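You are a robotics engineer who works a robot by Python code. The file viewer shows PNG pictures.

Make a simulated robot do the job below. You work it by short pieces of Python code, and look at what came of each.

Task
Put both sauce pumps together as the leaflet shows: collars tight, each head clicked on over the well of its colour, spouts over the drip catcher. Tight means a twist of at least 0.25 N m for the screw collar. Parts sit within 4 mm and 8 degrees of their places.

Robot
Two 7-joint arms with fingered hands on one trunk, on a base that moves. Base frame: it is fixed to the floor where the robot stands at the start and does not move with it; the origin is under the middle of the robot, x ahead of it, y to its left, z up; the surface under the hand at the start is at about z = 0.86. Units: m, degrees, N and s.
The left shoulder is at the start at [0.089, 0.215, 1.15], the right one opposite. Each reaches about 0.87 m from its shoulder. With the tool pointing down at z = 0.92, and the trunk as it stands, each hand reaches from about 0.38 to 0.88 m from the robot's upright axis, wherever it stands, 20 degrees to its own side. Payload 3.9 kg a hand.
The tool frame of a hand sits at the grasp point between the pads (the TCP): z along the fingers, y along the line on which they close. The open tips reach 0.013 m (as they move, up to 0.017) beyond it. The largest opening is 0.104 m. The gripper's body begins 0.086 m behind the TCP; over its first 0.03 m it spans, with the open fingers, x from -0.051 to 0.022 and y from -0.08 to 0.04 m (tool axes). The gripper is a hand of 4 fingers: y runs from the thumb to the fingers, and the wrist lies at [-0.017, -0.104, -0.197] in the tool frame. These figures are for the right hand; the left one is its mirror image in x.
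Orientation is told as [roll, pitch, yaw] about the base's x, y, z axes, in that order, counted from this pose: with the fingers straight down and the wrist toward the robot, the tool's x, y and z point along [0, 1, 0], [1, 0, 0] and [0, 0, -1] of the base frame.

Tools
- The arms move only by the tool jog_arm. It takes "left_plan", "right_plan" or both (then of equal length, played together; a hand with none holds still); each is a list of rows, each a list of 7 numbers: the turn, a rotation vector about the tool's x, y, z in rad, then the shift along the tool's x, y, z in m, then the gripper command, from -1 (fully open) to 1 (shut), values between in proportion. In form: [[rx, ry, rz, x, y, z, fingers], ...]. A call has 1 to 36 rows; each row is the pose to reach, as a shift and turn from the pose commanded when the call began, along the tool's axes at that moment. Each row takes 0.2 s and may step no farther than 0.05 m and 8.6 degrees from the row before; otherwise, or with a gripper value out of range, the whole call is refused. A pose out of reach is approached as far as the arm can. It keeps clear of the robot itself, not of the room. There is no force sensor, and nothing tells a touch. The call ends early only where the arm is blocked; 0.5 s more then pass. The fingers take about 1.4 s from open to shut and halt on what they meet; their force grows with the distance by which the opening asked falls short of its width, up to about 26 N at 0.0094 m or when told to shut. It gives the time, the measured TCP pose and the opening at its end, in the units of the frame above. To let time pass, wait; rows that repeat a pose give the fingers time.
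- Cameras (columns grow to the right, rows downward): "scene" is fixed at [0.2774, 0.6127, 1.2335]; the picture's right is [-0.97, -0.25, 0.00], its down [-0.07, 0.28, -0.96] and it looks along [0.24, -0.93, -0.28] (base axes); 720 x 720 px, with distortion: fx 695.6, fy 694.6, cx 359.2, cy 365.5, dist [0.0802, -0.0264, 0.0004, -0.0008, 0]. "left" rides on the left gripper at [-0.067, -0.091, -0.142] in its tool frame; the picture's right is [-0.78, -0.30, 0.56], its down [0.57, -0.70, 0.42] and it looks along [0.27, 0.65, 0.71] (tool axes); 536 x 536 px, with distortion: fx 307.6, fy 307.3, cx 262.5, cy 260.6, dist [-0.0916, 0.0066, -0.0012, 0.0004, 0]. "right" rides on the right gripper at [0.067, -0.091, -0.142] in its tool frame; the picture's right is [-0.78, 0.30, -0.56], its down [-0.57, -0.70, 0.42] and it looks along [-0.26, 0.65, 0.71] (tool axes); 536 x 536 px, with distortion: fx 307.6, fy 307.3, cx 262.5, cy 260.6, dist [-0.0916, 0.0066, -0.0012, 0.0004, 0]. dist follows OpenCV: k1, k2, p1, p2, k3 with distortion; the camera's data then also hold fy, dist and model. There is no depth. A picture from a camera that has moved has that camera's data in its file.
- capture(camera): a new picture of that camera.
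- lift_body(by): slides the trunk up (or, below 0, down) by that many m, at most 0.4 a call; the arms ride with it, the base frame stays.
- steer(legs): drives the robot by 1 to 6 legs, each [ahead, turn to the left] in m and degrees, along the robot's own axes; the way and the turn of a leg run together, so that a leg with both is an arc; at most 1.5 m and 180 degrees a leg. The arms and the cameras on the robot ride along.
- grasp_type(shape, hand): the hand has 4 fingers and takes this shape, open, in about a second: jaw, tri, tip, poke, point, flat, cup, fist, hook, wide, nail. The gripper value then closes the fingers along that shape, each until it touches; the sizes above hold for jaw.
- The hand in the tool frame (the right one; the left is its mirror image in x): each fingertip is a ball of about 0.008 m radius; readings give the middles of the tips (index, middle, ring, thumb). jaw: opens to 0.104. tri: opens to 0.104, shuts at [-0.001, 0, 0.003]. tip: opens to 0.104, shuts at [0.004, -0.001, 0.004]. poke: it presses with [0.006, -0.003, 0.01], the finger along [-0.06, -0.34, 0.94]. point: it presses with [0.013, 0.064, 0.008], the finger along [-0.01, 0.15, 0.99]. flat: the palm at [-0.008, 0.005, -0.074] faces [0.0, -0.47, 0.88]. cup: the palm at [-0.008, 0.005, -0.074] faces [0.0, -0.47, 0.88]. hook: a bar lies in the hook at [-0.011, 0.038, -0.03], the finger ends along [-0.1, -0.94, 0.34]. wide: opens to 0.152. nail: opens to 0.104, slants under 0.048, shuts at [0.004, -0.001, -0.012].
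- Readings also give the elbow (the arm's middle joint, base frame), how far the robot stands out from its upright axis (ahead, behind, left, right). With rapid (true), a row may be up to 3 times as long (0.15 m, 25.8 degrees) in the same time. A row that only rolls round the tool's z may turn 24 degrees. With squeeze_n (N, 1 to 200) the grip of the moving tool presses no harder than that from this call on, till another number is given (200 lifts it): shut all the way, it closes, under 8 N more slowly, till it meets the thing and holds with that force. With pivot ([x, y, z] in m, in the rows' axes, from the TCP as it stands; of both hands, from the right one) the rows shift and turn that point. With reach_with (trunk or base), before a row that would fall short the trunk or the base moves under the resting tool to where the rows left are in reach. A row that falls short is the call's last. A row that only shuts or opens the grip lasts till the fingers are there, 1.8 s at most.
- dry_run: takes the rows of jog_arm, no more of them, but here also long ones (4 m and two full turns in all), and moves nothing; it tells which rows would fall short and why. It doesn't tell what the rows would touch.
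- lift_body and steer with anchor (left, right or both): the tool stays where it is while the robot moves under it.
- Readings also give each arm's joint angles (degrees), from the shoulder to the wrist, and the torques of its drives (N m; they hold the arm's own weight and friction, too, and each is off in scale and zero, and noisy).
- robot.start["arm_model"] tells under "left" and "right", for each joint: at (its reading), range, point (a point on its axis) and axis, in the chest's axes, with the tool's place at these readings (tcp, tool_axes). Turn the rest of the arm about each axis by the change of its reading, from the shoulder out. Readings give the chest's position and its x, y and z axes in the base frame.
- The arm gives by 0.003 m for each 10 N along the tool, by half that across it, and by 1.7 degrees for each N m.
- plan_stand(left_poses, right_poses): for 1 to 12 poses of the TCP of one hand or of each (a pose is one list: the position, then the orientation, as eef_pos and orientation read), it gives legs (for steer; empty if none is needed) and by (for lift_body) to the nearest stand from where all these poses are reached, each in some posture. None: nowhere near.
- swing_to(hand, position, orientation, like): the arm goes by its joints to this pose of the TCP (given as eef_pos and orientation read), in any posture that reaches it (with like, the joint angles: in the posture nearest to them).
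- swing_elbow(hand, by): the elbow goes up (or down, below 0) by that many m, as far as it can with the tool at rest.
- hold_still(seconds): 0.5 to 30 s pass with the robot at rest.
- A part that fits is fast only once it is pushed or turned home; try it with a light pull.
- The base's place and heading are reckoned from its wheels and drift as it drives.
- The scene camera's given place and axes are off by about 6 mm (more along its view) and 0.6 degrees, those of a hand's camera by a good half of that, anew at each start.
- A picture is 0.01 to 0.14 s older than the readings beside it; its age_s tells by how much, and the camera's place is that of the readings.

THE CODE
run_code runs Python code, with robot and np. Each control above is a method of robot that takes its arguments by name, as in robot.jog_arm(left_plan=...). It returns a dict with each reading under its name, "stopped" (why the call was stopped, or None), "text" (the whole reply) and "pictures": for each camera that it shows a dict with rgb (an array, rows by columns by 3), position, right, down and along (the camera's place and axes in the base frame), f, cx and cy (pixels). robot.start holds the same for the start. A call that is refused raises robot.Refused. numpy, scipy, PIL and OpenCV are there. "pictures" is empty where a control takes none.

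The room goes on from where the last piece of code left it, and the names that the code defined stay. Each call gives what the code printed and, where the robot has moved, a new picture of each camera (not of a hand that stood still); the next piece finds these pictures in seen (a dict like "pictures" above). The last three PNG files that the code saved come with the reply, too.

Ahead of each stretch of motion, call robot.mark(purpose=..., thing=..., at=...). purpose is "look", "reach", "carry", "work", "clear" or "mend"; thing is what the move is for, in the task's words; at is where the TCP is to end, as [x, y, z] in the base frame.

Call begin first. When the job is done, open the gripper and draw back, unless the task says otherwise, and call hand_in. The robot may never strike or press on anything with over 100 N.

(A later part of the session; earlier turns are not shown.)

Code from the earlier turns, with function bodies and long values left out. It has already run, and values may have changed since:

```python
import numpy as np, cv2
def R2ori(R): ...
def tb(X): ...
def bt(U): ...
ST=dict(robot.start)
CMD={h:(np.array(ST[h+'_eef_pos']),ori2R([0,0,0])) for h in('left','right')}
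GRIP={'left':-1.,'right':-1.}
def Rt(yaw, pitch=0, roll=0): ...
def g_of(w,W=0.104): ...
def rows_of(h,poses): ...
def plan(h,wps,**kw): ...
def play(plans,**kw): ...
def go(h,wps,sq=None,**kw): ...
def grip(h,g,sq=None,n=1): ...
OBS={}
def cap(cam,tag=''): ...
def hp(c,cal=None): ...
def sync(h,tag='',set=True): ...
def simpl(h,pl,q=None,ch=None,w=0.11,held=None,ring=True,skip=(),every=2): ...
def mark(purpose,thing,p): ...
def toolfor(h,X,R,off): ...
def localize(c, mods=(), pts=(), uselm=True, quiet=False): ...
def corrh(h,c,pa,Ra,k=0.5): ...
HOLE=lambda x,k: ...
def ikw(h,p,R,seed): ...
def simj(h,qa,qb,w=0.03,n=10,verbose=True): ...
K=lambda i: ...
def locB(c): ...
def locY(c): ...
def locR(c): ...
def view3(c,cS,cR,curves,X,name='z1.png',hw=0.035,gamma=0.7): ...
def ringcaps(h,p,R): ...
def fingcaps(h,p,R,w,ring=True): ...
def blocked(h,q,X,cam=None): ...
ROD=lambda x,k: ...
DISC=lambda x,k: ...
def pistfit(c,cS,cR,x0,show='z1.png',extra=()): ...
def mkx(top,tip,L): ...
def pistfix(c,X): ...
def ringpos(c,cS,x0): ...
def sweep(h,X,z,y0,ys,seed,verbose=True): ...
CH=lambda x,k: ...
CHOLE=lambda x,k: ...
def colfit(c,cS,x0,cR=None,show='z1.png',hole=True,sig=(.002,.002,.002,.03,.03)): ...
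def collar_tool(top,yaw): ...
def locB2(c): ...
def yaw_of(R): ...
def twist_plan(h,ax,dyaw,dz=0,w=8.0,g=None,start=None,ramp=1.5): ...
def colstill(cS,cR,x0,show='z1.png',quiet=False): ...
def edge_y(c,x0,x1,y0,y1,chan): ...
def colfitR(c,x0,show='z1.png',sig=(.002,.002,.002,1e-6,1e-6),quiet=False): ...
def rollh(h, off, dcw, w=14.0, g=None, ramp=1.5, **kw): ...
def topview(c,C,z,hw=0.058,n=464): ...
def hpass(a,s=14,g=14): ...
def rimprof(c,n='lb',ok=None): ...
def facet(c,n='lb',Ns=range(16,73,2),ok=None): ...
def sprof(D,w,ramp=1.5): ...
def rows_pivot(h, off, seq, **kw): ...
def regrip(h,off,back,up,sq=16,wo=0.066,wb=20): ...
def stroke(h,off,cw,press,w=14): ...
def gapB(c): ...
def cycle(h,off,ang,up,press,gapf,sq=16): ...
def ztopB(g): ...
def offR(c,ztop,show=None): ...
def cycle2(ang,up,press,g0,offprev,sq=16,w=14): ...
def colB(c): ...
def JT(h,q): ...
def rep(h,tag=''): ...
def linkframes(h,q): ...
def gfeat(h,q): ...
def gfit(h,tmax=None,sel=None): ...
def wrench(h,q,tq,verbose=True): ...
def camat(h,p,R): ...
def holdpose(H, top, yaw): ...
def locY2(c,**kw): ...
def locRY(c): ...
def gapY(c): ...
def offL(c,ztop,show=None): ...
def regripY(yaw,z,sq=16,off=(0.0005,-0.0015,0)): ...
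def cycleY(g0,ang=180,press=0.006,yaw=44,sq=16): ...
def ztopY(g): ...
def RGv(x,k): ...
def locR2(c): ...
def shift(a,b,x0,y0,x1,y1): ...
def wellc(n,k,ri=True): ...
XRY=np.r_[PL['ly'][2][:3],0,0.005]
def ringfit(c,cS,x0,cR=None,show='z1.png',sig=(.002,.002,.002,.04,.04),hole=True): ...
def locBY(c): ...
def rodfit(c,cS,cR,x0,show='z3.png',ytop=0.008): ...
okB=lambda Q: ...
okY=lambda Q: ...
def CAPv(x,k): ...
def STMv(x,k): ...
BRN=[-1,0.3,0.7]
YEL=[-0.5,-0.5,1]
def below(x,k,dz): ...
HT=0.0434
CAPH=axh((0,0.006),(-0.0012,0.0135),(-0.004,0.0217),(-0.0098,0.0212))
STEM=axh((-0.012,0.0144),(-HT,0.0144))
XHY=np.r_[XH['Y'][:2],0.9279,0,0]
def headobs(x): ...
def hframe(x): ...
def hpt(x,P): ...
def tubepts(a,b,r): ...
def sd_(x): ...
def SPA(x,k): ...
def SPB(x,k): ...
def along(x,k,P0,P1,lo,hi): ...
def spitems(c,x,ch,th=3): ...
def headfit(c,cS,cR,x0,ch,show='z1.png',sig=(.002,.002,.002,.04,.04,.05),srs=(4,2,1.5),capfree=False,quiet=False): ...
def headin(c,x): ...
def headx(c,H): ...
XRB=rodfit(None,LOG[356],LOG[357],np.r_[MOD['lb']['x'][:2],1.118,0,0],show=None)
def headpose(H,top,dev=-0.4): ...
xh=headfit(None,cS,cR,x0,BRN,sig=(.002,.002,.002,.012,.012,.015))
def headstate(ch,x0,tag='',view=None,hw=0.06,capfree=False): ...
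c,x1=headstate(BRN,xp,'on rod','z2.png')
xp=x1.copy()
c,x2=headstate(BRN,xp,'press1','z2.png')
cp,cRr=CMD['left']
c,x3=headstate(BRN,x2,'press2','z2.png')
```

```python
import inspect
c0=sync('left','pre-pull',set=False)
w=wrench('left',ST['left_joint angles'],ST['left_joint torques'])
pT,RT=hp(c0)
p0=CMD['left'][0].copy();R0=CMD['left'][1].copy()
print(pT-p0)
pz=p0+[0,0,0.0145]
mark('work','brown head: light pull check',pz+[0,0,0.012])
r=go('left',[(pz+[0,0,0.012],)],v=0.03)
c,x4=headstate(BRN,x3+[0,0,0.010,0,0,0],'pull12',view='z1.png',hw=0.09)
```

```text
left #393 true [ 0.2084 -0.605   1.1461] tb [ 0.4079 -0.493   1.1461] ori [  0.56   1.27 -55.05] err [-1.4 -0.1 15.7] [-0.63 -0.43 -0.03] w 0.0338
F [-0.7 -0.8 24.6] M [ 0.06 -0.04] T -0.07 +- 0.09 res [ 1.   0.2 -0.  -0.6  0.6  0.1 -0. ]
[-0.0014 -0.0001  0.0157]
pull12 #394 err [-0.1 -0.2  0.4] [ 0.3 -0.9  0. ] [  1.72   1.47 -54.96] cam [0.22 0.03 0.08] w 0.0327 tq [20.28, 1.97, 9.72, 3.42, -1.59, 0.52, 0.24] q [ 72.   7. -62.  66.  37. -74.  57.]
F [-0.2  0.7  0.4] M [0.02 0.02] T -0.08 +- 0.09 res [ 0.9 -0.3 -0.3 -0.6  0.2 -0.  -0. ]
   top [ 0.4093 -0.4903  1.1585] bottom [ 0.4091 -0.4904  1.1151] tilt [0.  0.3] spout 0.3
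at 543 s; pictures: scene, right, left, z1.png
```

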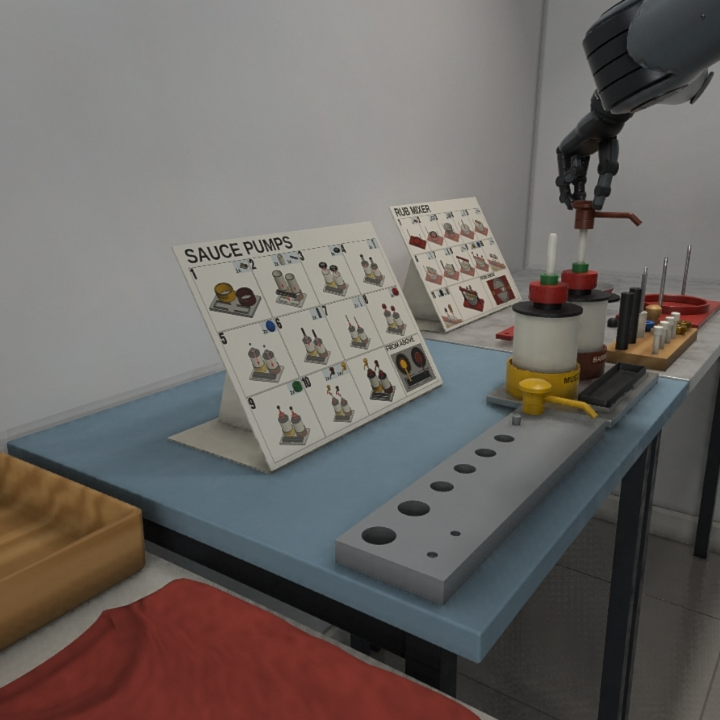

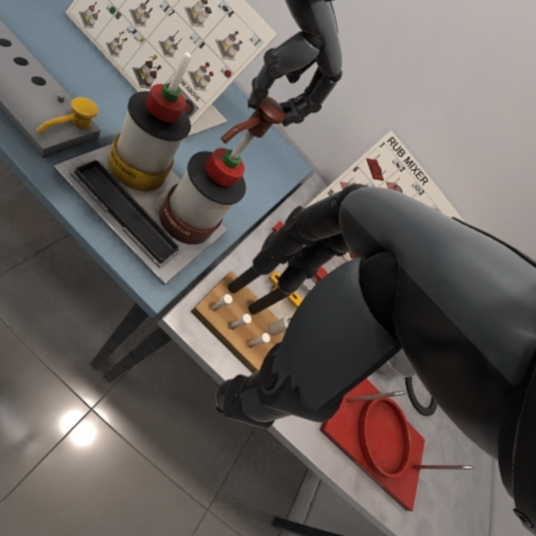

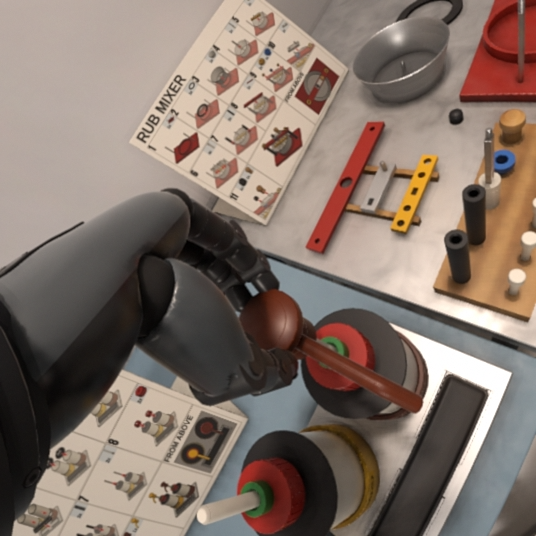

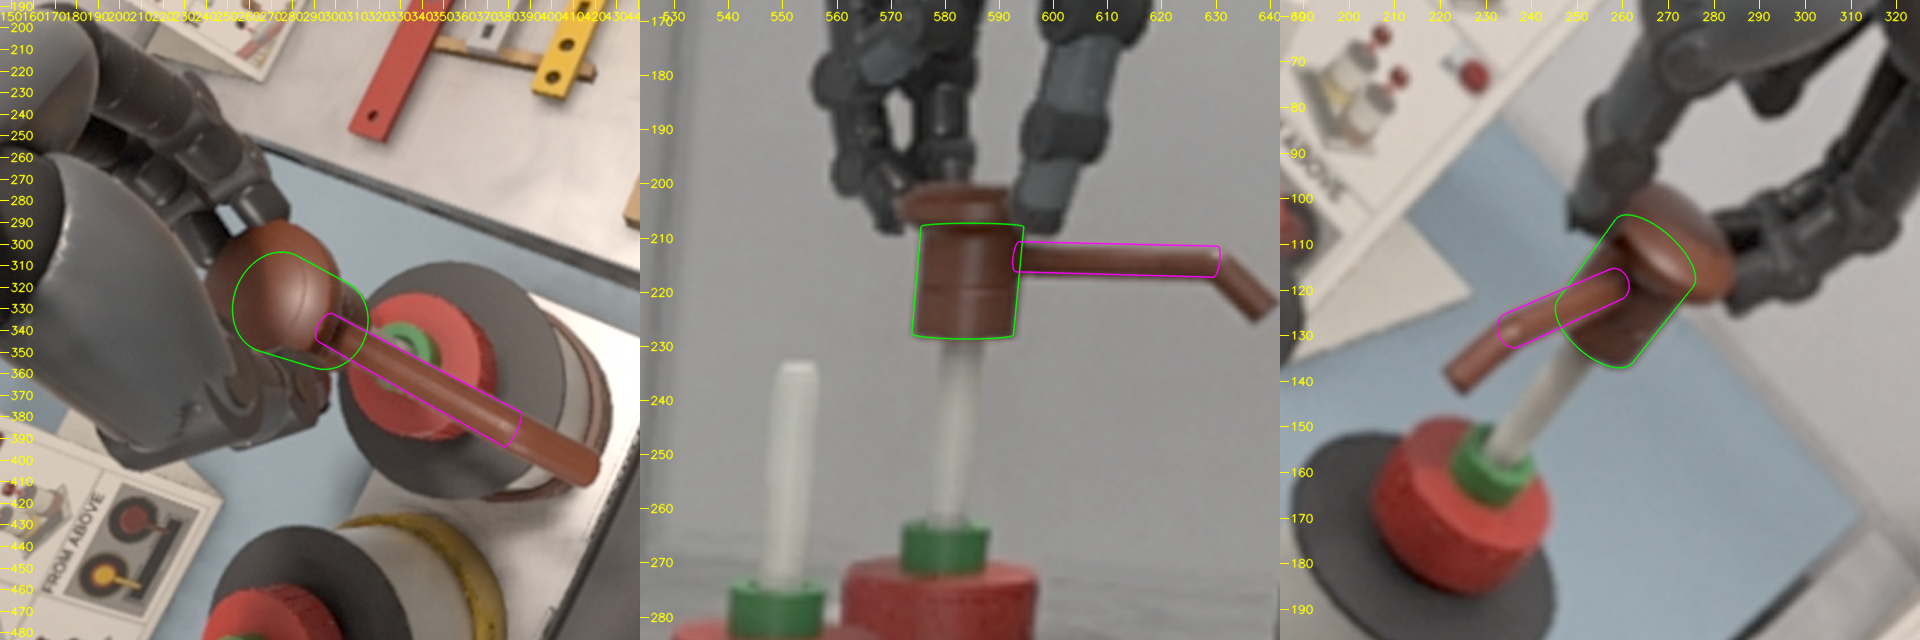

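```python
mark('work','brown head: light pull check',CMD['left'][0]+[0,0,0.011])
r=go('left',[(CMD['left'][0]+[0,0,0.011],)],v=0.03)
c,x5=headstate(BRN,x4+[0,0,0.011,0,0,0],'pull23',view='z1.png',hw=0.09)
```

```text
pull23 #397 err [-1.1 -0.6  0.5] [-0.7 -0.8  3.1] [  1.63   1.52 -54.96] cam [0.15 0.06 0.08] w 0.0327 tq [20.18, 2.5, 10.17, 3.38, -1.63, 0.36, 0.18] q [ 72.   8. -61.  67.  37. -75.  57.]
F [ 0.9 -0.  -0.2] M [ 0.04 -0.03] T -0.02 +- 0.09 res [ 0.7  0.1  0.1 -0.4  0.4  0.  -0. ]
   top [ 0.4084 -0.4898  1.1701] bottom [ 0.4081 -0.4897  1.1267] tilt [0.2 0.3] spout 0.3
at 543 s; pictures: scene, left, z1.png
```

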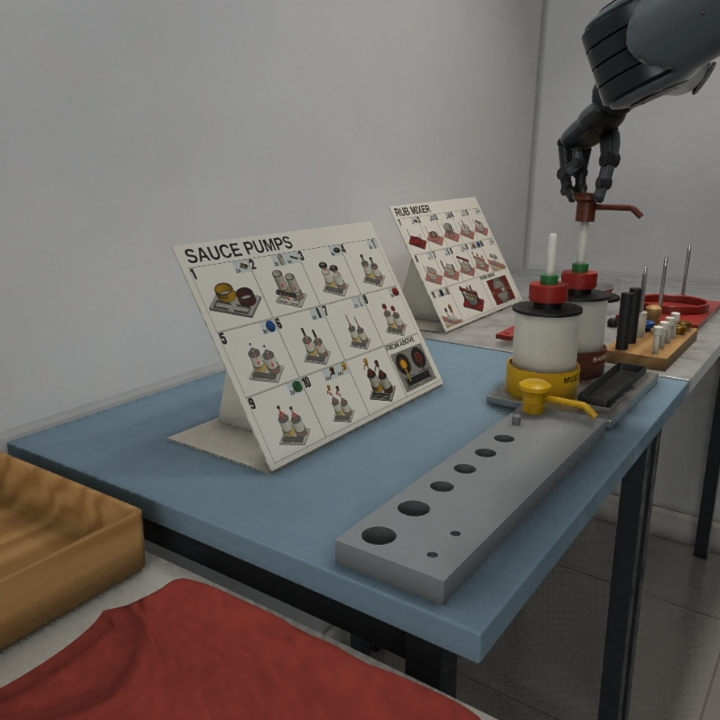

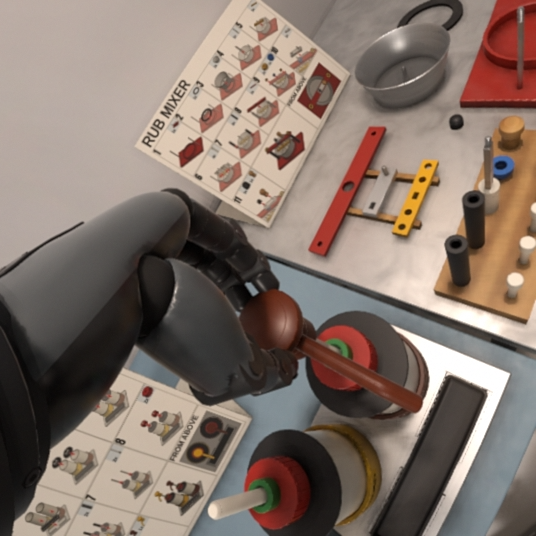

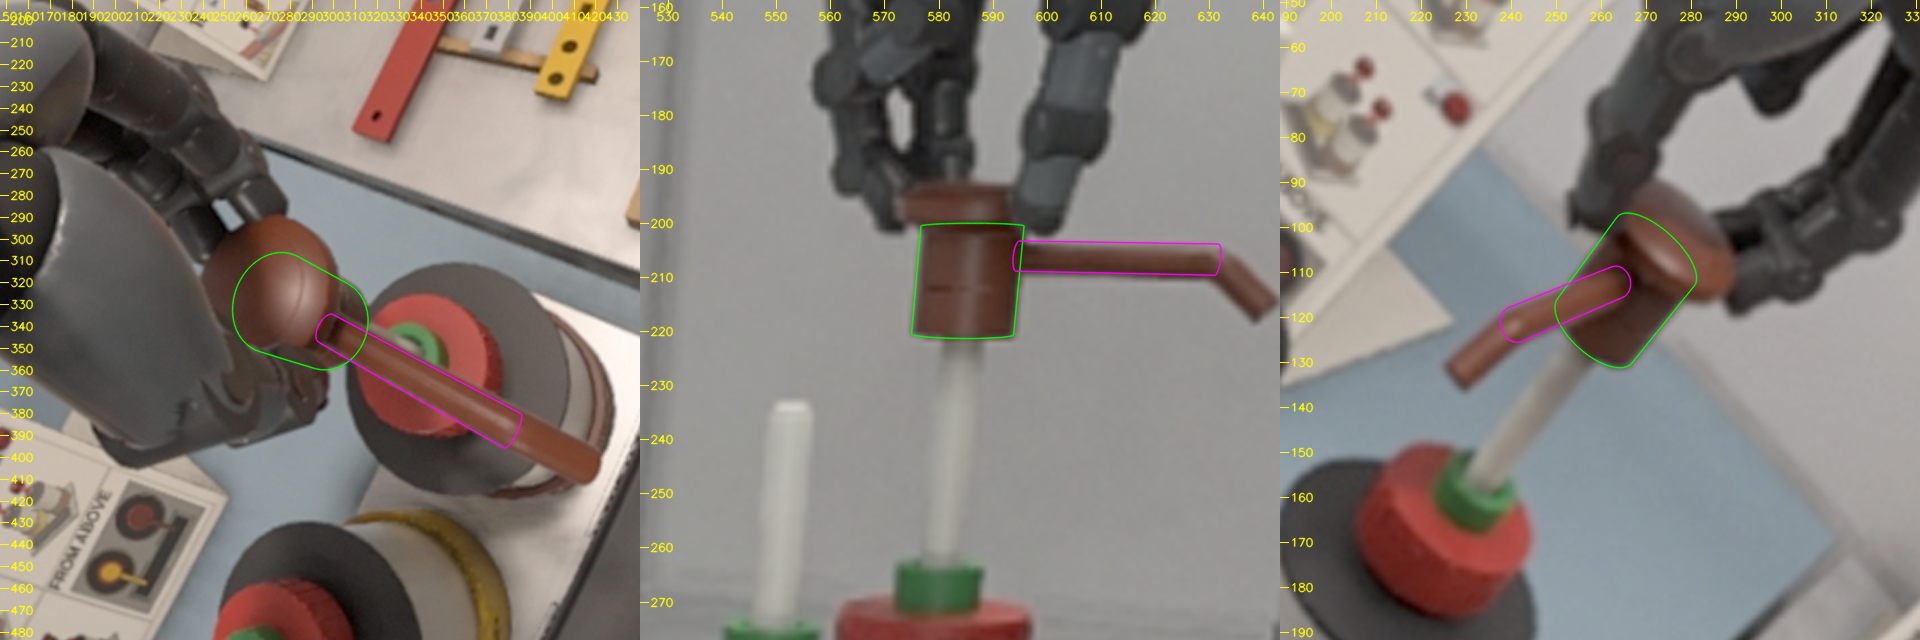

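```python
print(list(OBS.keys()) if isinstance(OBS,dict) else type(OBS))
print(XHY, tb(XHY[:3]))
pc=CMD['left'][0].copy();Rc=CMD['left'][1].copy()
dv=bt([0,0.0012,0])-bt([0,0,0])
pdown=pc+[0,0,-0.0228]+dv
xB=x5.copy();xB[:3]=bt([0.4085,-0.4885,1.148]);xB[3:5]=0
RH=Rt(-35)
pH=toolfor('left',XHY[:3],RH,[0.0005,-0.0012,-0.0006])
print('pH',tb(pH))
OBS['headB']=headobs(xB)
sv=CMD['left'],GRIP['left']
CMD['left']=(pdown,Rc);GRIP['left']=g_of(0.058)
pl=plan('left',[(pdown+[0,0,0.04],),(bt([0.39,-0.33,1.18]),RH),(bt([0.378,-0.245,1.10]),RH),(pH+[0,0,0.033],RH)],v=0.2)
CMD['left'],GRIP['left']=sv
print(len(pl))
simpl('left',pl,w=0.058,ring=False,every=1)
```

```text
['leaflet', 'wells', 'strut', 'jarB', 'jarY', 'lidY', 'lidB', 'tubeB', 'tubeY', 'rodB', 'rodY', 'headY']
[ 0.2696 -0.3505  0.9279  0.      0.    ] [ 0.3757 -0.2332  0.9279]
pH [ 0.3752 -0.2344  0.9273]
12
   [ 0.409 -0.49   1.177] [ 72.   9. -60.  68.  38. -75.  56.] 0.0001 [ 0.25 -0.09  1.33] [(0.023, 'fing', 'headB'), (0.023, 'thumbtip', 'headB')]
   [ 0.407 -0.476  1.185] [ 71.  12. -59.  74.  39. -75.  52.] 0.0 [ 0.26 -0.07  1.32] [(0.026, 'fing', 'headB'), (0.028, 'fing', 'headB')]
   [ 0.405 -0.457  1.184] [ 68.  17. -58.  80.  42. -74.  45.] 0.0 [ 0.27 -0.04  1.32] [(0.025, 'fing', 'headB'), (0.027, 'fing', 'headB')]
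   [ 0.403 -0.438  1.183] [ 66.  21. -57.  86.  45. -73.  39.] 0.0 [ 0.27 -0.02  1.31] [(0.025, 'fing', 'headB'), (0.028, 'fing', 'headB')]
   [ 0.401 -0.419  1.183] [ 63.  25. -55.  90.  49. -71.  31.] 0.0 [0.28 0.   1.31] [(0.025, 'fing', 'headB'), (0.033, 'fing', 'headB')]
   [ 0.398 -0.4    1.182] [ 62.  29. -54.  94.  54. -70.  24.] 0.0 [0.28 0.03 1.31] [(0.034, 'fing', 'headB'), (0.042, 'fing', 'headB')]
   [ 0.396 -0.38   1.182] [ 60.  32. -52.  97.  59. -69.  16.] 0.0 [0.28 0.05 1.31] [(0.049, 'fing', 'headB'), (0.052, 'thumbtip', 'rodY')]
   [ 0.394 -0.361  1.181] [ 59.  36. -51.  99.  64. -69.   7.] 0.0 [0.28 0.06 1.31] [(0.055, 'thumbtip', 'rodY'), (0.058, 'fing', 'rodY')]
   [ 0.391 -0.342  1.18 ] [ 57.  38. -49. 101.  70. -69.  -1.] 0.0 [0.28 0.08 1.31] [(0.05, 'fing', 'rodY'), (0.054, 'fing', 'rodY')]
   [ 0.383 -0.28   1.133] [ 47.  47. -48. 109.  72. -65. -10.] 0.0002 [0.26 0.14 1.29] [(0.022, 'fing', 'rodY'), (0.035, 'fing', 'rodY')]
   [ 0.376 -0.238  1.007] [ 36.  47. -53. 104.  66. -54. -18.] 0.0 [0.22 0.17 1.25] [(0.018, 'fing', 'lidY'), (0.022, 'fing', 'jarY')]
   [ 0.375 -0.234  0.96 ] [ 33.  45. -55.  99.  65. -49. -22.] 0.0001 [0.22 0.16 1.23] [(0.01, 'fing', 'lidY'), (0.011, 'fing', 'lidY')]
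worst (0.01, 'fing', 'lidY', 11) emax 0.0002 q [ 33.  45. -55.  99.  65. -49. -22.]
at 543 s; pictures: none, as the robot has not moved
```

```python
CMD['left']=(pdown,Rc);GRIP['left']=g_of(0.058)
pl=plan('left',[(pdown+[0,0,0.04],),(bt([0.39,-0.33,1.18]),RH),(bt([0.372,-0.225,1.11]),RH),(pH+[0,0,0.033],RH)],v=0.04)
CMD['left'],GRIP['left']=sv
print(len(pl))
q,_=simpl('left',pl,w=0.058,ring=False,every=1)
for yw in (-45,-35,-30,-25):
    R_=Rt(yw)
    print(yw);simpl('left',[(pH+[0,0,0.033],R_,0),(pH+[0,0,0.015],R_,0),(pH,R_,0)],q=q,w=0.055,ring=True,every=1,skip=('headY',))
```

```text
18
   [ 0.409 -0.491  1.155] [ 71.   8. -62.  67.  36. -73.  57.] 0.0 [ 0.25 -0.09  1.32] [(0.005, 'thumbtip', 'headB'), (0.01, 'fing', 'headB')]
   [ 0.409 -0.486  1.174] [ 71.  10. -60.  70.  38. -75.  55.] 0.0 [ 0.25 -0.08  1.32] [(0.019, 'fing', 'headB'), (0.019, 'fing', 'headB')]
   [ 0.407 -0.471  1.184] [ 70.  14. -59.  76.  40. -75.  50.] 0.0 [ 0.26 -0.06  1.32] [(0.025, 'fing', 'headB'), (0.028, 'fing', 'headB')]
   [ 0.404 -0.451  1.184] [ 67.  18. -58.  82.  43. -74.  43.] 0.0001 [ 0.27 -0.03  1.32] [(0.026, 'fing', 'headB'), (0.027, 'fing', 'headB')]
   [ 0.402 -0.431  1.183] [ 65.  23. -56.  87.  46. -72.  36.] 0.0 [ 0.27 -0.01  1.31] [(0.024, 'fing', 'headB'), (0.029, 'fing', 'headB')]
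   [ 0.4   -0.411  1.183] [ 63.  27. -55.  92.  51. -71.  28.] 0.0 [0.28 0.01 1.31] [(0.028, 'fing', 'headB'), (0.037, 'fing', 'headB')]
   [ 0.397 -0.391  1.182] [ 61.  31. -53.  95.  56. -70.  20.] 0.0 [0.28 0.04 1.31] [(0.041, 'fing', 'headB'), (0.047, 'fing', 'headB')]
   [ 0.395 -0.37   1.181] [ 59.  34. -52.  98.  62. -69.  11.] 0.0 [0.28 0.06 1.31] [(0.053, 'thumbtip', 'rodY'), (0.058, 'fing', 'headB')]
   [ 0.392 -0.35   1.181] [ 58.  37. -50. 100.  68. -69.   2.] 0.0 [0.28 0.07 1.31] [(0.053, 'fing', 'rodY'), (0.057, 'fing', 'rodY')]
   [ 0.389 -0.327  1.174] [ 55.  41. -48. 103.  72. -69.  -4.] 0.0 [0.28 0.09 1.31] [(0.041, 'fing', 'rodY'), (0.046, 'fing', 'rodY')]
   [ 0.384 -0.298  1.158] [ 51.  45. -47. 107.  73. -68.  -8.] 0.0 [0.27 0.12 1.3 ] [(0.028, 'fing', 'rodY'), (0.037, 'fing', 'rodY')]
   [ 0.379 -0.265  1.137] [ 46.  49. -46. 111.  73. -66. -10.] 0.0 [0.25 0.15 1.29] [(0.038, 'fing', 'rodY'), (0.049, 'fing', 'rodY')]
   [ 0.374 -0.239  1.112] [ 41.  53. -46. 114.  73. -63. -12.] 0.0 [0.24 0.18 1.29] [(0.054, 'fing', 'rodY'), (0.055, 'fing', 'rodY')]
   [ 0.373 -0.228  1.079] [ 38.  53. -47. 113.  71. -60. -14.] 0.0 [0.23 0.19 1.28] [(0.058, 'fing', 'rodY'), (0.059, 'fing', 'rodY')]
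   [ 0.374 -0.229  1.039] [ 36.  51. -50. 109.  68. -56. -16.] 0.0 [0.23 0.18 1.26] [(0.038, 'fing', 'lidY'), (0.043, 'fing', 'jarY')]
   [ 0.374 -0.232  1.   ] [ 34.  48. -53. 105.  66. -53. -19.] 0.0 [0.22 0.17 1.25] [(0.021, 'fing', 'lidY'), (0.025, 'fing', 'jarY')]
   [ 0.375 -0.234  0.97 ] [ 33.  45. -54. 100.  65. -50. -21.] 0.0 [0.22 0.16 1.24] [(0.009, 'fing', 'lidY'), (0.01, 'fing', 'lidY')]
   [ 0.375 -0.234  0.96 ] [ 33.  44. -55.  99.  65. -50. -22.] 0.0002 [0.21 0.16 1.23] [(0.01, 'fing', 'lidY'), (0.011, 'fing', 'lidY')]
worst (0.005, 'thumbtip', 'headB', 0) emax 0.0002 q [ 33.  44. -55.  99.  65. -50. -22.]
-45
   [ 0.375 -0.234  0.96 ] [ 37.  44. -56.  96.  75. -52. -36.] 0.0001 [0.23 0.15 1.24] [(0.006, 'fing', 'lidY'), (0.007, 'fing', 'lidY')]
   [ 0.375 -0.234  0.942] [ 36.  43. -57.  93.  75. -51. -38.] 0.0 [0.22 0.15 1.24] [(0.008, 'fing', 'jarY'), (0.009, 'fing', 'jarY')]
   [ 0.375 -0.234  0.927] [ 36.  41. -58.  90.  75. -50. -39.] 0.0 [0.22 0.14 1.23] [(0.007, 'fing', 'wells'), (0.008, 'fing', 'jarY')]
worst (0.006, 'fing', 'lidY', 0) emax 0.0001 q [ 36.  41. -58.  90.  75. -50. -39.]
-35
   [ 0.375 -0.234  0.96 ] [ 33.  44. -55.  99.  65. -50. -22.] 0.0002 [0.21 0.16 1.23] [(0.005, 'fing', 'lidY'), (0.006, 'fing', 'lidY')]
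   [ 0.375 -0.234  0.942] [ 33.  43. -56.  96.  64. -48. -23.] 0.0 [0.21 0.15 1.23] [(0.008, 'fing', 'jarY'), (0.009, 'fing', 'jarY')]
   [ 0.375 -0.234  0.927] [ 32.  42. -57.  94.  64. -47. -25.] 0.0 [0.21 0.15 1.22] [(0.008, 'fing', 'jarY'), (0.009, 'fing', 'jarY')]
worst (0.005, 'fing', 'lidY', 0) emax 0.0002 q [ 32.  42. -57.  94.  64. -47. -25.]
-30
   [ 0.375 -0.234  0.96 ] [ 32.  44. -55. 100.  59. -49. -14.] 0.0 [0.21 0.16 1.23] [(0.007, 'fing', 'lidY'), (0.008, 'fing', 'lidY')]
   [ 0.375 -0.234  0.942] [ 31.  43. -56.  98.  59. -47. -16.] 0.0 [0.21 0.16 1.22] [(0.011, 'fing', 'jarY'), (0.012, 'fing', 'jarY')]
   [ 0.375 -0.234  0.927] [ 31.  42. -56.  95.  59. -46. -17.] 0.0 [0.2  0.15 1.22] [(0.01, 'fing', 'jarY'), (0.011, 'fing', 'jarY')]
worst (0.007, 'fing', 'lidY', 0) emax 0.0 q [ 31.  42. -56.  95.  59. -46. -17.]
-25
   [ 0.375 -0.234  0.96 ] [ 30.  44. -55. 101.  54. -48.  -7.] 0.0001 [0.2  0.17 1.22] [(0.011, 'fing', 'lidY'), (0.012, 'fing', 'lidY')]
   [ 0.375 -0.234  0.942] [ 30.  43. -56.  99.  53. -46.  -8.] 0.0 [0.2  0.16 1.22] [(0.015, 'fing', 'jarY'), (0.016, 'fing', 'jarY')]
   [ 0.375 -0.234  0.927] [ 29.  42. -56.  96.  53. -45.  -9.] 0.0 [0.2  0.16 1.21] [(0.014, 'fing', 'jarY'), (0.015, 'fing', 'jarY')]
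worst (0.011, 'fing', 'lidY', 0) emax 0.0001 q [ 29.  42. -56.  96.  53. -45.  -9.]
at 543 s; pictures: none, as the robot has not moved
```

```python
cS=cap('scene');cR=cap('right');locR2(cR)
xY0=headfit(None,cS,cR,np.r_[XHY,0],YEL,show='z1.png',sig=(.001,.001,.001,.01,.01,.2),srs=(5,3,1.5),capfree=True)
print(tb(xY0[:3]),np.degrees(xY0[3:]))
for yw in (-35,-30,-25):
    R_=Rt(yw)
    print(yw);simpl('left',[(pH+[0,0,0.06],R_,0),(pH+[0,0,0.045],R_,0),(pH+[0,0,0.033],R_,0),(pH+[0,0,0.015],R_,0),(pH,R_,0)],q=q,w=0.056,ring=False,every=1,skip=('headY',))
o=tb(OBS['lidY']) if isinstance(OBS['lidY'],np.ndarray) else OBS['lidY']
print(o.min(0),o.max(0))
```

```text
fit [ 0.2703 -0.3508  0.9268  0.026   0.0048  0.0018] sd [0.1 0.2 0.1 5.5 2.7 1.9] [(400, 34, 0.19, -0.14), (400, 19, 0.23, 0.18), (400, 28, 0.3, -0.3), (400, 25, 0.54, -0.54), (401, 26, 0.06, -0.03), (401, 15, 0.04, -0.01), (401, 19, 0.4, -0.38), (401, 25, 0.05, -0.03)]
[ 0.3765 -0.2333  0.9268] [1.4905 0.2723 0.1004]
-35
   [ 0.375 -0.234  0.987] [ 34.  46. -54. 103.  65. -52. -20.] 0.0 [0.22 0.17 1.24] [(0.014, 'fing', 'lidY'), (0.014, 'fing', 'lidY')]
   [ 0.375 -0.234  0.972] [ 34.  45. -54. 101.  65. -51. -21.] 0.0 [0.22 0.16 1.24] [(0.009, 'fing', 'lidY'), (0.01, 'fing', 'lidY')]
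   [ 0.375 -0.234  0.96 ] [ 33.  44. -55.  99.  65. -50. -22.] 0.0 [0.21 0.16 1.23] [(0.01, 'fing', 'lidY'), (0.011, 'fing', 'lidY')]
   [ 0.375 -0.234  0.942] [ 33.  43. -56.  96.  64. -48. -23.] 0.0 [0.21 0.15 1.23] [(0.013, 'fing', 'jarY'), (0.014, 'fing', 'jarY')]
   [ 0.375 -0.234  0.927] [ 32.  42. -57.  94.  64. -47. -25.] 0.0 [0.21 0.15 1.22] [(0.013, 'fing', 'jarY'), (0.014, 'fing', 'jarY')]
worst (0.009, 'fing', 'lidY', 1) emax 0.0 q [ 32.  42. -57.  94.  64. -47. -25.]
-30
   [ 0.375 -0.234  0.987] [ 33.  46. -53. 104.  60. -51. -12.] 0.0 [0.21 0.17 1.24] [(0.016, 'fing', 'lidY'), (0.016, 'fing', 'lidY')]
   [ 0.375 -0.234  0.972] [ 32.  45. -54. 102.  59. -50. -13.] 0.0 [0.21 0.17 1.23] [(0.011, 'fing', 'lidY'), (0.012, 'fing', 'lidY')]
   [ 0.375 -0.234  0.96 ] [ 32.  44. -55. 100.  59. -49. -14.] 0.0 [0.21 0.16 1.23] [(0.012, 'fing', 'lidY'), (0.013, 'fing', 'lidY')]
   [ 0.375 -0.234  0.942] [ 31.  43. -56.  98.  59. -47. -16.] 0.0 [0.21 0.16 1.22] [(0.014, 'fing', 'jarY'), (0.015, 'fing', 'jarY')]
   [ 0.375 -0.234  0.927] [ 31.  42. -57.  95.  59. -45. -17.] 0.0 [0.2  0.15 1.22] [(0.014, 'fing', 'jarY'), (0.015, 'fing', 'jarY')]
worst (0.011, 'fing', 'lidY', 1) emax 0.0 q [ 31.  42. -57.  95.  59. -45. -17.]
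-25
   [ 0.375 -0.234  0.987] [ 31.  46. -53. 105.  55. -51.  -5.] 0.0001 [0.21 0.17 1.23] [(0.016, 'fing', 'lidY'), (0.017, 'fing', 'lidY')]
   [ 0.375 -0.234  0.972] [ 31.  45. -54. 103.  54. -49.  -6.] 0.0 [0.21 0.17 1.23] [(0.012, 'fing', 'lidY'), (0.013, 'fing', 'lidY')]
   [ 0.375 -0.234  0.96 ] [ 30.  44. -55. 101.  54. -48.  -7.] 0.0 [0.2  0.17 1.22] [(0.013, 'fing', 'lidY'), (0.014, 'fing', 'lidY')]
   [ 0.375 -0.234  0.942] [ 30.  43. -56.  99.  53. -46.  -8.] 0.0 [0.2  0.16 1.22] [(0.016, 'fing', 'jarY'), (0.017, 'fing', 'jarY')]
   [ 0.375 -0.234  0.927] [ 29.  42. -56.  96.  53. -45.  -9.] 0.0 [0.2  0.16 1.21] [(0.016, 'fing', 'jarY'), (0.017, 'fing', 'jarY')]
worst (0.012, 'fing', 'lidY', 1) emax 0.0001 q [ 29.  42. -56.  96.  53. -45.  -9.]
[ 0.3581 -0.4035  1.005 ] [ 0.4608 -0.3008  1.033 ]
at 543 s; pictures: z1.png
```

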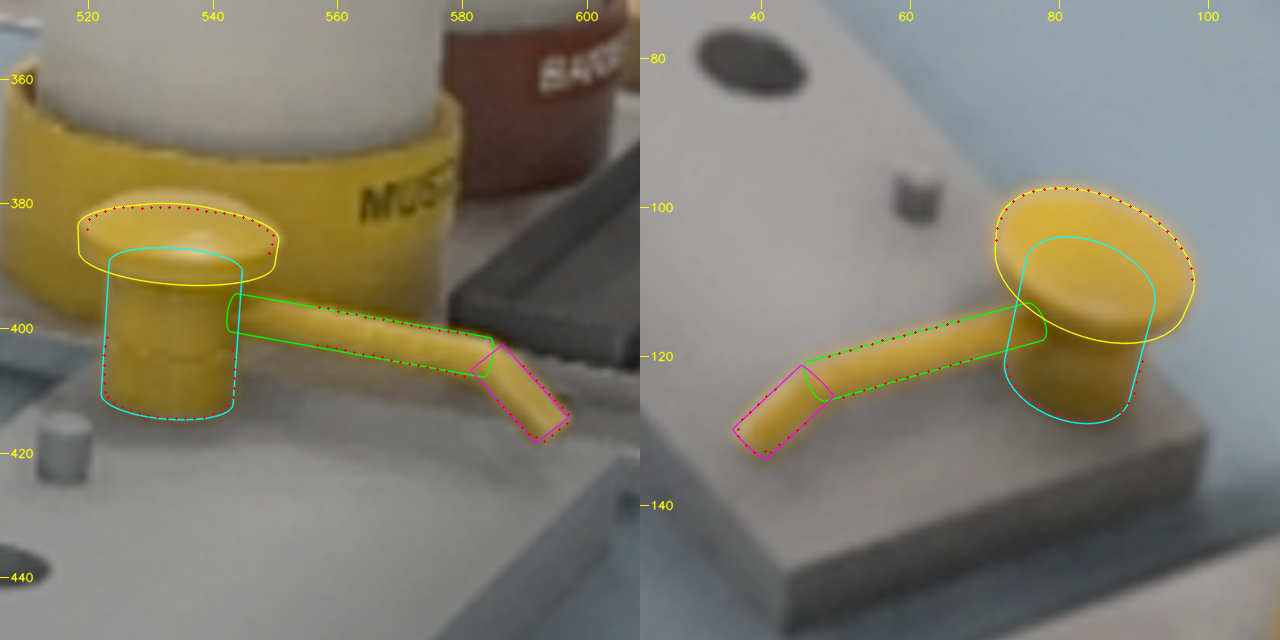

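```python
mark('carry','brown head: set back down after the pull check',pdown)
r=go('left',[(pdown,)],v=0.02)
mark('clear','brown head',pdown)
r=grip('left',g_of(0.058))
c,x6=headstate(BRN,x5+[0,0,-0.022,0,0,0],'released',view='z1.png',hw=0.09)
```

```text
released #402 err [-0.   0.8 -0.4] [ 0.4 -0.1  0. ] [  1.63   1.75 -54.85] cam [0.11 0.03 0.04] w 0.0583 tq [20.29, 1.63, 10.07, 3.89, -1.53, 0.43, 0.2] q [ 70.   7. -62.  66.  36. -73.  57.]
F [ 0.1 -0.7 -0.5] M [0.04 0.  ] T -0.04 +- 0.09 res [ 0.7 -0.4  0.1 -0.7  0.3 -0.1 -0. ]
   top [ 0.4082 -0.4888  1.148 ] bottom [ 0.4081 -0.489   1.1046] tilt [-0.2  0.3] spout 0.4
at 546 s; pictures: scene, left, z1.png
```

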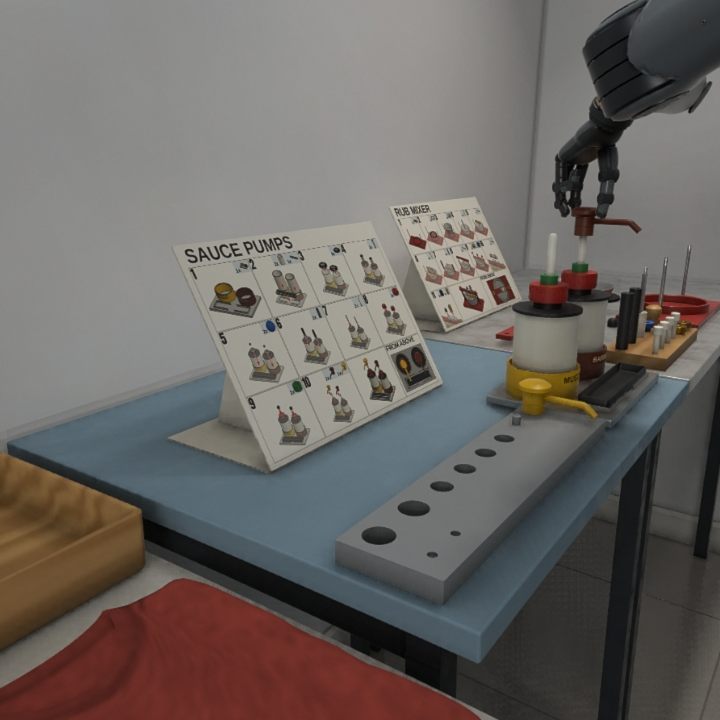

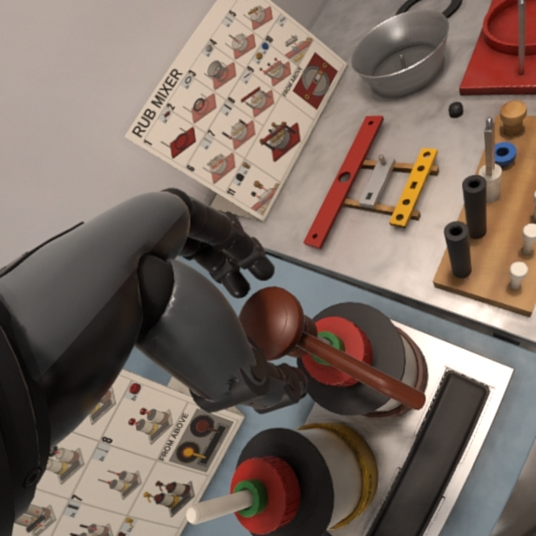

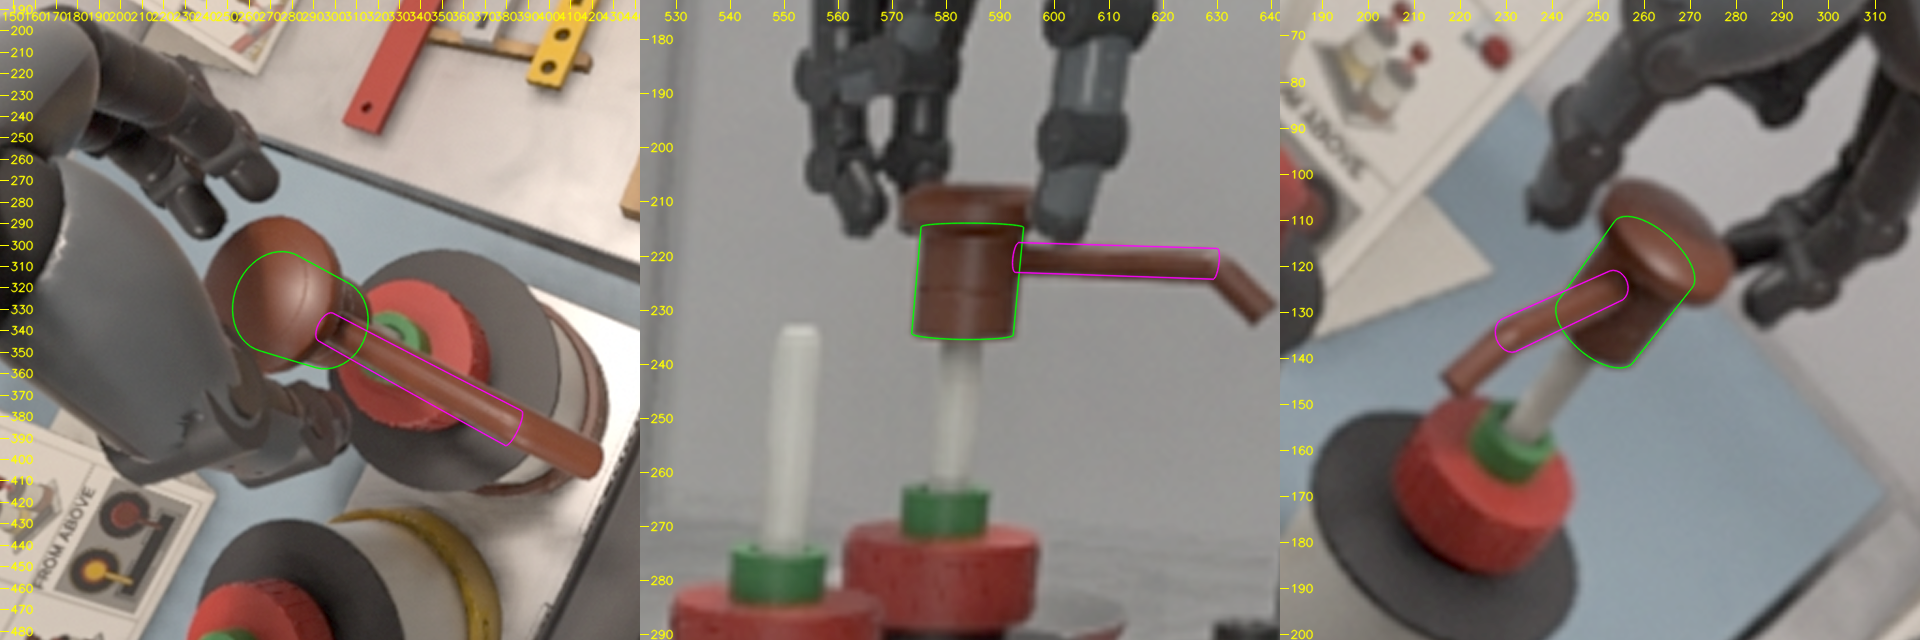

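```python
cS=cap('scene');cR=cap('right');locR2(cR)
print('XRY',tb(XRY[:3]),XRY[3:])
XRY2=rodfit(None,cS,cR,XRY,show='z3.png')
print(tb(XRY2[:3]),np.degrees(XRY2[3:]))
OBS['headB']=headobs(x6)
RH=Rt(-31)
XH=bt([0.376,-0.2333,0.9275])
pH=toolfor('left',XH,RH,[0.0005,-0.0012,-0.0012])
print('pH',tb(pH))
p0=CMD['left'][0]
pl=plan('left',[(p0+[0,0,0.042],),(bt([0.39,-0.33,1.185]),RH),(bt([0.371,-0.222,1.11]),RH),(bt([0.373,-0.226,1.0]),RH),(pH+[0,0,0.033],RH)],v=0.04)
q,_=simpl('left',pl,w=0.058,ring=False,every=1)
d=robot.dry_run(left_plan=rows_of('left',pl));print(d['text'][:400])
```

```text
XRY [ 0.4081 -0.3553  1.1186] [0.    0.005]
fit [ 0.2591 -0.4753  1.1184  0.0035 -0.0047] sd [0.2 0.2 0.2 4.4 5.5] [(405, 62, 0.42, -0.42), (406, 46, 0.2, -0.09)]
[ 0.4098 -0.3538  1.1184] [ 0.1978 -0.2677]
pH [ 0.3756 -0.2345  0.9263]
   [ 0.409 -0.491  1.155] [ 71.   7. -62.  67.  36. -73.  57.] 0.0001 [ 0.24 -0.09  1.32] [(0.005, 'thumbtip', 'headB'), (0.01, 'fing', 'headB')]
   [ 0.409 -0.486  1.175] [ 71.   9. -60.  70.  38. -75.  55.] 0.0 [ 0.25 -0.08  1.32] [(0.019, 'fing', 'headB'), (0.02, 'fing', 'headB')]
   [ 0.407 -0.471  1.186] [ 70.  13. -59.  76.  40. -76.  50.] 0.0 [ 0.26 -0.06  1.32] [(0.027, 'fing', 'headB'), (0.03, 'fing', 'headB')]
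   [ 0.404 -0.45   1.187] [ 67.  18. -57.  82.  42. -74.  44.] 0.0001 [ 0.27 -0.03  1.32] [(0.028, 'fing', 'headB'), (0.03, 'fing', 'headB')]
   [ 0.402 -0.429  1.186] [ 65.  23. -56.  88.  46. -73.  37.] 0.0 [ 0.27 -0.01  1.31] [(0.027, 'fing', 'headB'), (0.033, 'fing', 'headB')]
   [ 0.399 -0.408  1.186] [ 62.  27. -54.  93.  50. -72.  29.] 0.0 [0.28 0.02 1.31] [(0.032, 'fing', 'headB'), (0.042, 'fing', 'headB')]
   [ 0.397 -0.387  1.186] [ 60.  31. -53.  96.  55. -71.  21.] 0.0 [0.28 0.04 1.31] [(0.046, 'fing', 'headB'), (0.053, 'fing', 'headB')]
   [ 0.394 -0.366  1.185] [ 59.  35. -51.  99.  61. -70.  13.] 0.0 [0.28 0.06 1.31] [(0.059, 'thumbtip', 'rodY'), (0.064, 'fing', 'rodY')]
   [ 0.392 -0.344  1.184] [ 57.  38. -49. 102.  66. -70.   5.] 0.0 [0.28 0.08 1.31] [(0.054, 'fing', 'rodY'), (0.058, 'fing', 'rodY')]
   [ 0.388 -0.318  1.175] [ 54.  42. -48. 105.  69. -69.  -1.] 0.0 [0.27 0.1  1.3 ] [(0.041, 'fing', 'rodY'), (0.045, 'fing', 'rodY')]
   [ 0.383 -0.288  1.156] [ 49.  46. -47. 110.  70. -68.  -3.] 0.0 [0.26 0.13 1.29] [(0.03, 'fing', 'rodY'), (0.039, 'fing', 'rodY')]
   [ 0.377 -0.256  1.134] [ 43.  51. -46. 114.  70. -65.  -5.] 0.0 [0.25 0.16 1.29] [(0.046, 'fing', 'rodY'), (0.054, 'fing', 'rodY')]
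   [ 0.373 -0.233  1.108] [ 39.  54. -46. 116.  69. -62.  -7.] 0.0 [0.23 0.18 1.28] [(0.058, 'fing', 'rodY'), (0.059, 'fing', 'rodY')]
   [ 0.372 -0.224  1.075] [ 36.  54. -47. 115.  67. -59.  -9.] 0.0 [0.22 0.19 1.27] [(0.062, 'fing', 'rodY'), (0.063, 'fing', 'rodY')]
   [ 0.372 -0.225  1.036] [ 34.  51. -50. 111.  64. -56. -11.] 0.0 [0.22 0.19 1.26] [(0.041, 'fing', 'lidY'), (0.044, 'fing', 'lidY')]
   [ 0.374 -0.228  0.997] [ 33.  48. -52. 106.  62. -52. -13.] 0.0 [0.21 0.18 1.24] [(0.024, 'fing', 'lidY'), (0.026, 'fing', 'lidY')]
   [ 0.375 -0.233  0.969] [ 32.  45. -54. 101.  61. -50. -15.] 0.0 [0.21 0.17 1.23] [(0.012, 'fing', 'lidY'), (0.013, 'fing', 'lidY')]
   [ 0.376 -0.234  0.959] [ 32.  44. -55. 100.  60. -49. -16.] 0.0 [0.21 0.16 1.23] [(0.011, 'fing', 'lidY'), (0.012, 'fing', 'lidY')]
worst (0.005, 'thumbtip', 'headB', 0) emax 0.0001 q [ 32.  44. -55. 100.  60. -49. -16.]
every row is in reach
left fingertips at the last pose, as now bent (base frame): [[0.258, -0.38, 0.954], [0.278, -0.386, 0.954], [0.308, -0.351, 1.015], [0.289, -0.311, 0.958]]
at 546 s; pictures: scene, z3.png
```

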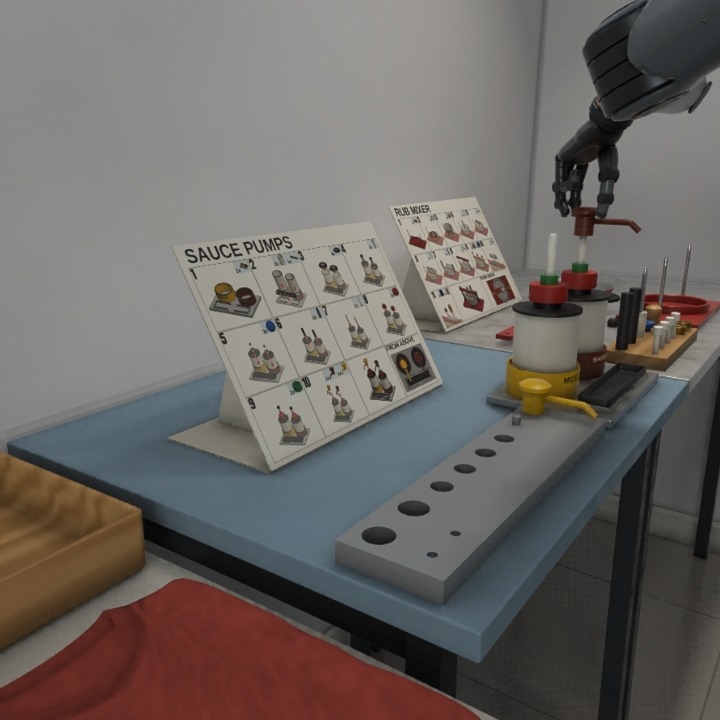

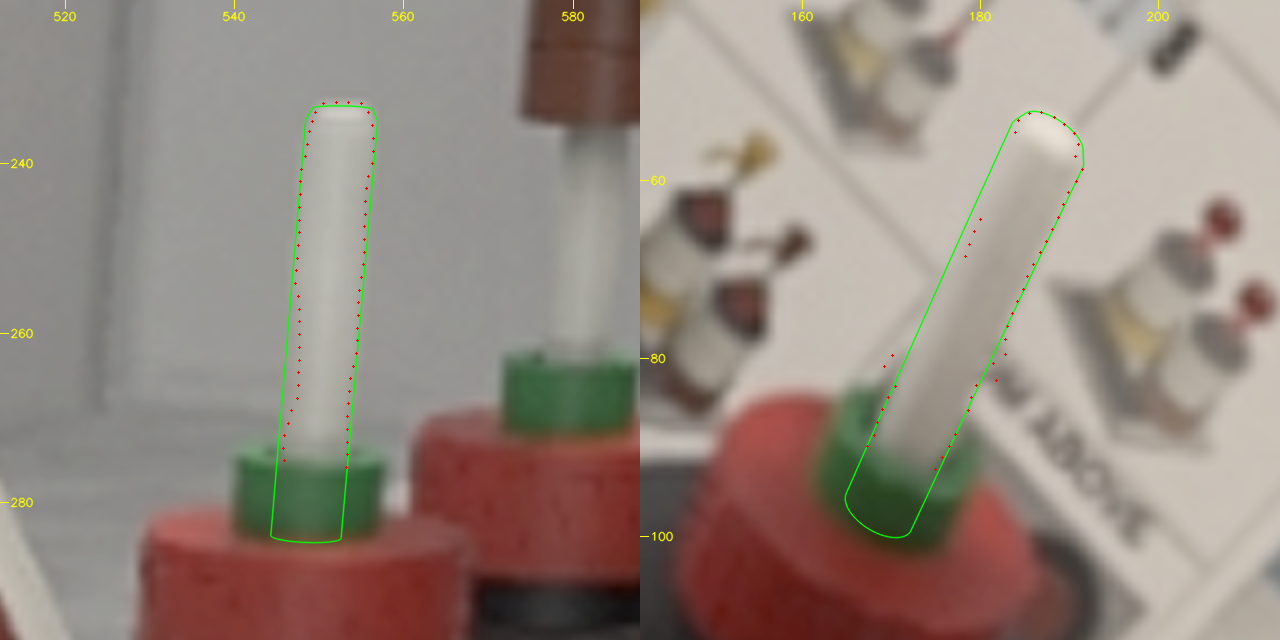

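```python
mark('reach','yellow head',pH+[0,0,0.033])
r=play({'left':pl})
c=rep('left','hoverY')
cS=cap('scene');cR=cap('right');locR2(cR)
pa,Ra=hp(c)
print('true',tb(pa),np.round(R2ori(Ra),2))
localize(c,[('hY',CAPH,dict(chan=YEL,pol=1,th=3,ok=lambda Q:Q[:,1]<Q[:,1].mean()))])
print(corrh('left',c,pa,Ra,0.6)[0]-pa)
view3(c,cS,cR,[(CAPH,xY0),(STEM,xY0),(SPA,xY0)],xY0[:3],name='z1.png',hw=0.09)
```

```text
hoverY #407 err [-0.8 -0.7 -0.4] [-0.   0.1 -0.5] [  1.96  -0.15 -54.85] cam [-0.15  0.17  0.15] w 0.0584 tq [13.93, 3.39, 10.59, 6.15, -1.02, 0.84, 0.17] q [ 32.  44. -56. 100.  60. -48. -16.]
true [ 0.3755 -0.2344  0.9587] [ -0.23  -0.01 -51.45]
  loc #407 [-2.2  0.5  1.1 -0.6 -1.  -1.3] lm 5 [('hY', 62, 0.21)]
[ 0.0013 -0.0004 -0.0004]
at 550 s; pictures: scene, left, z1.png
```

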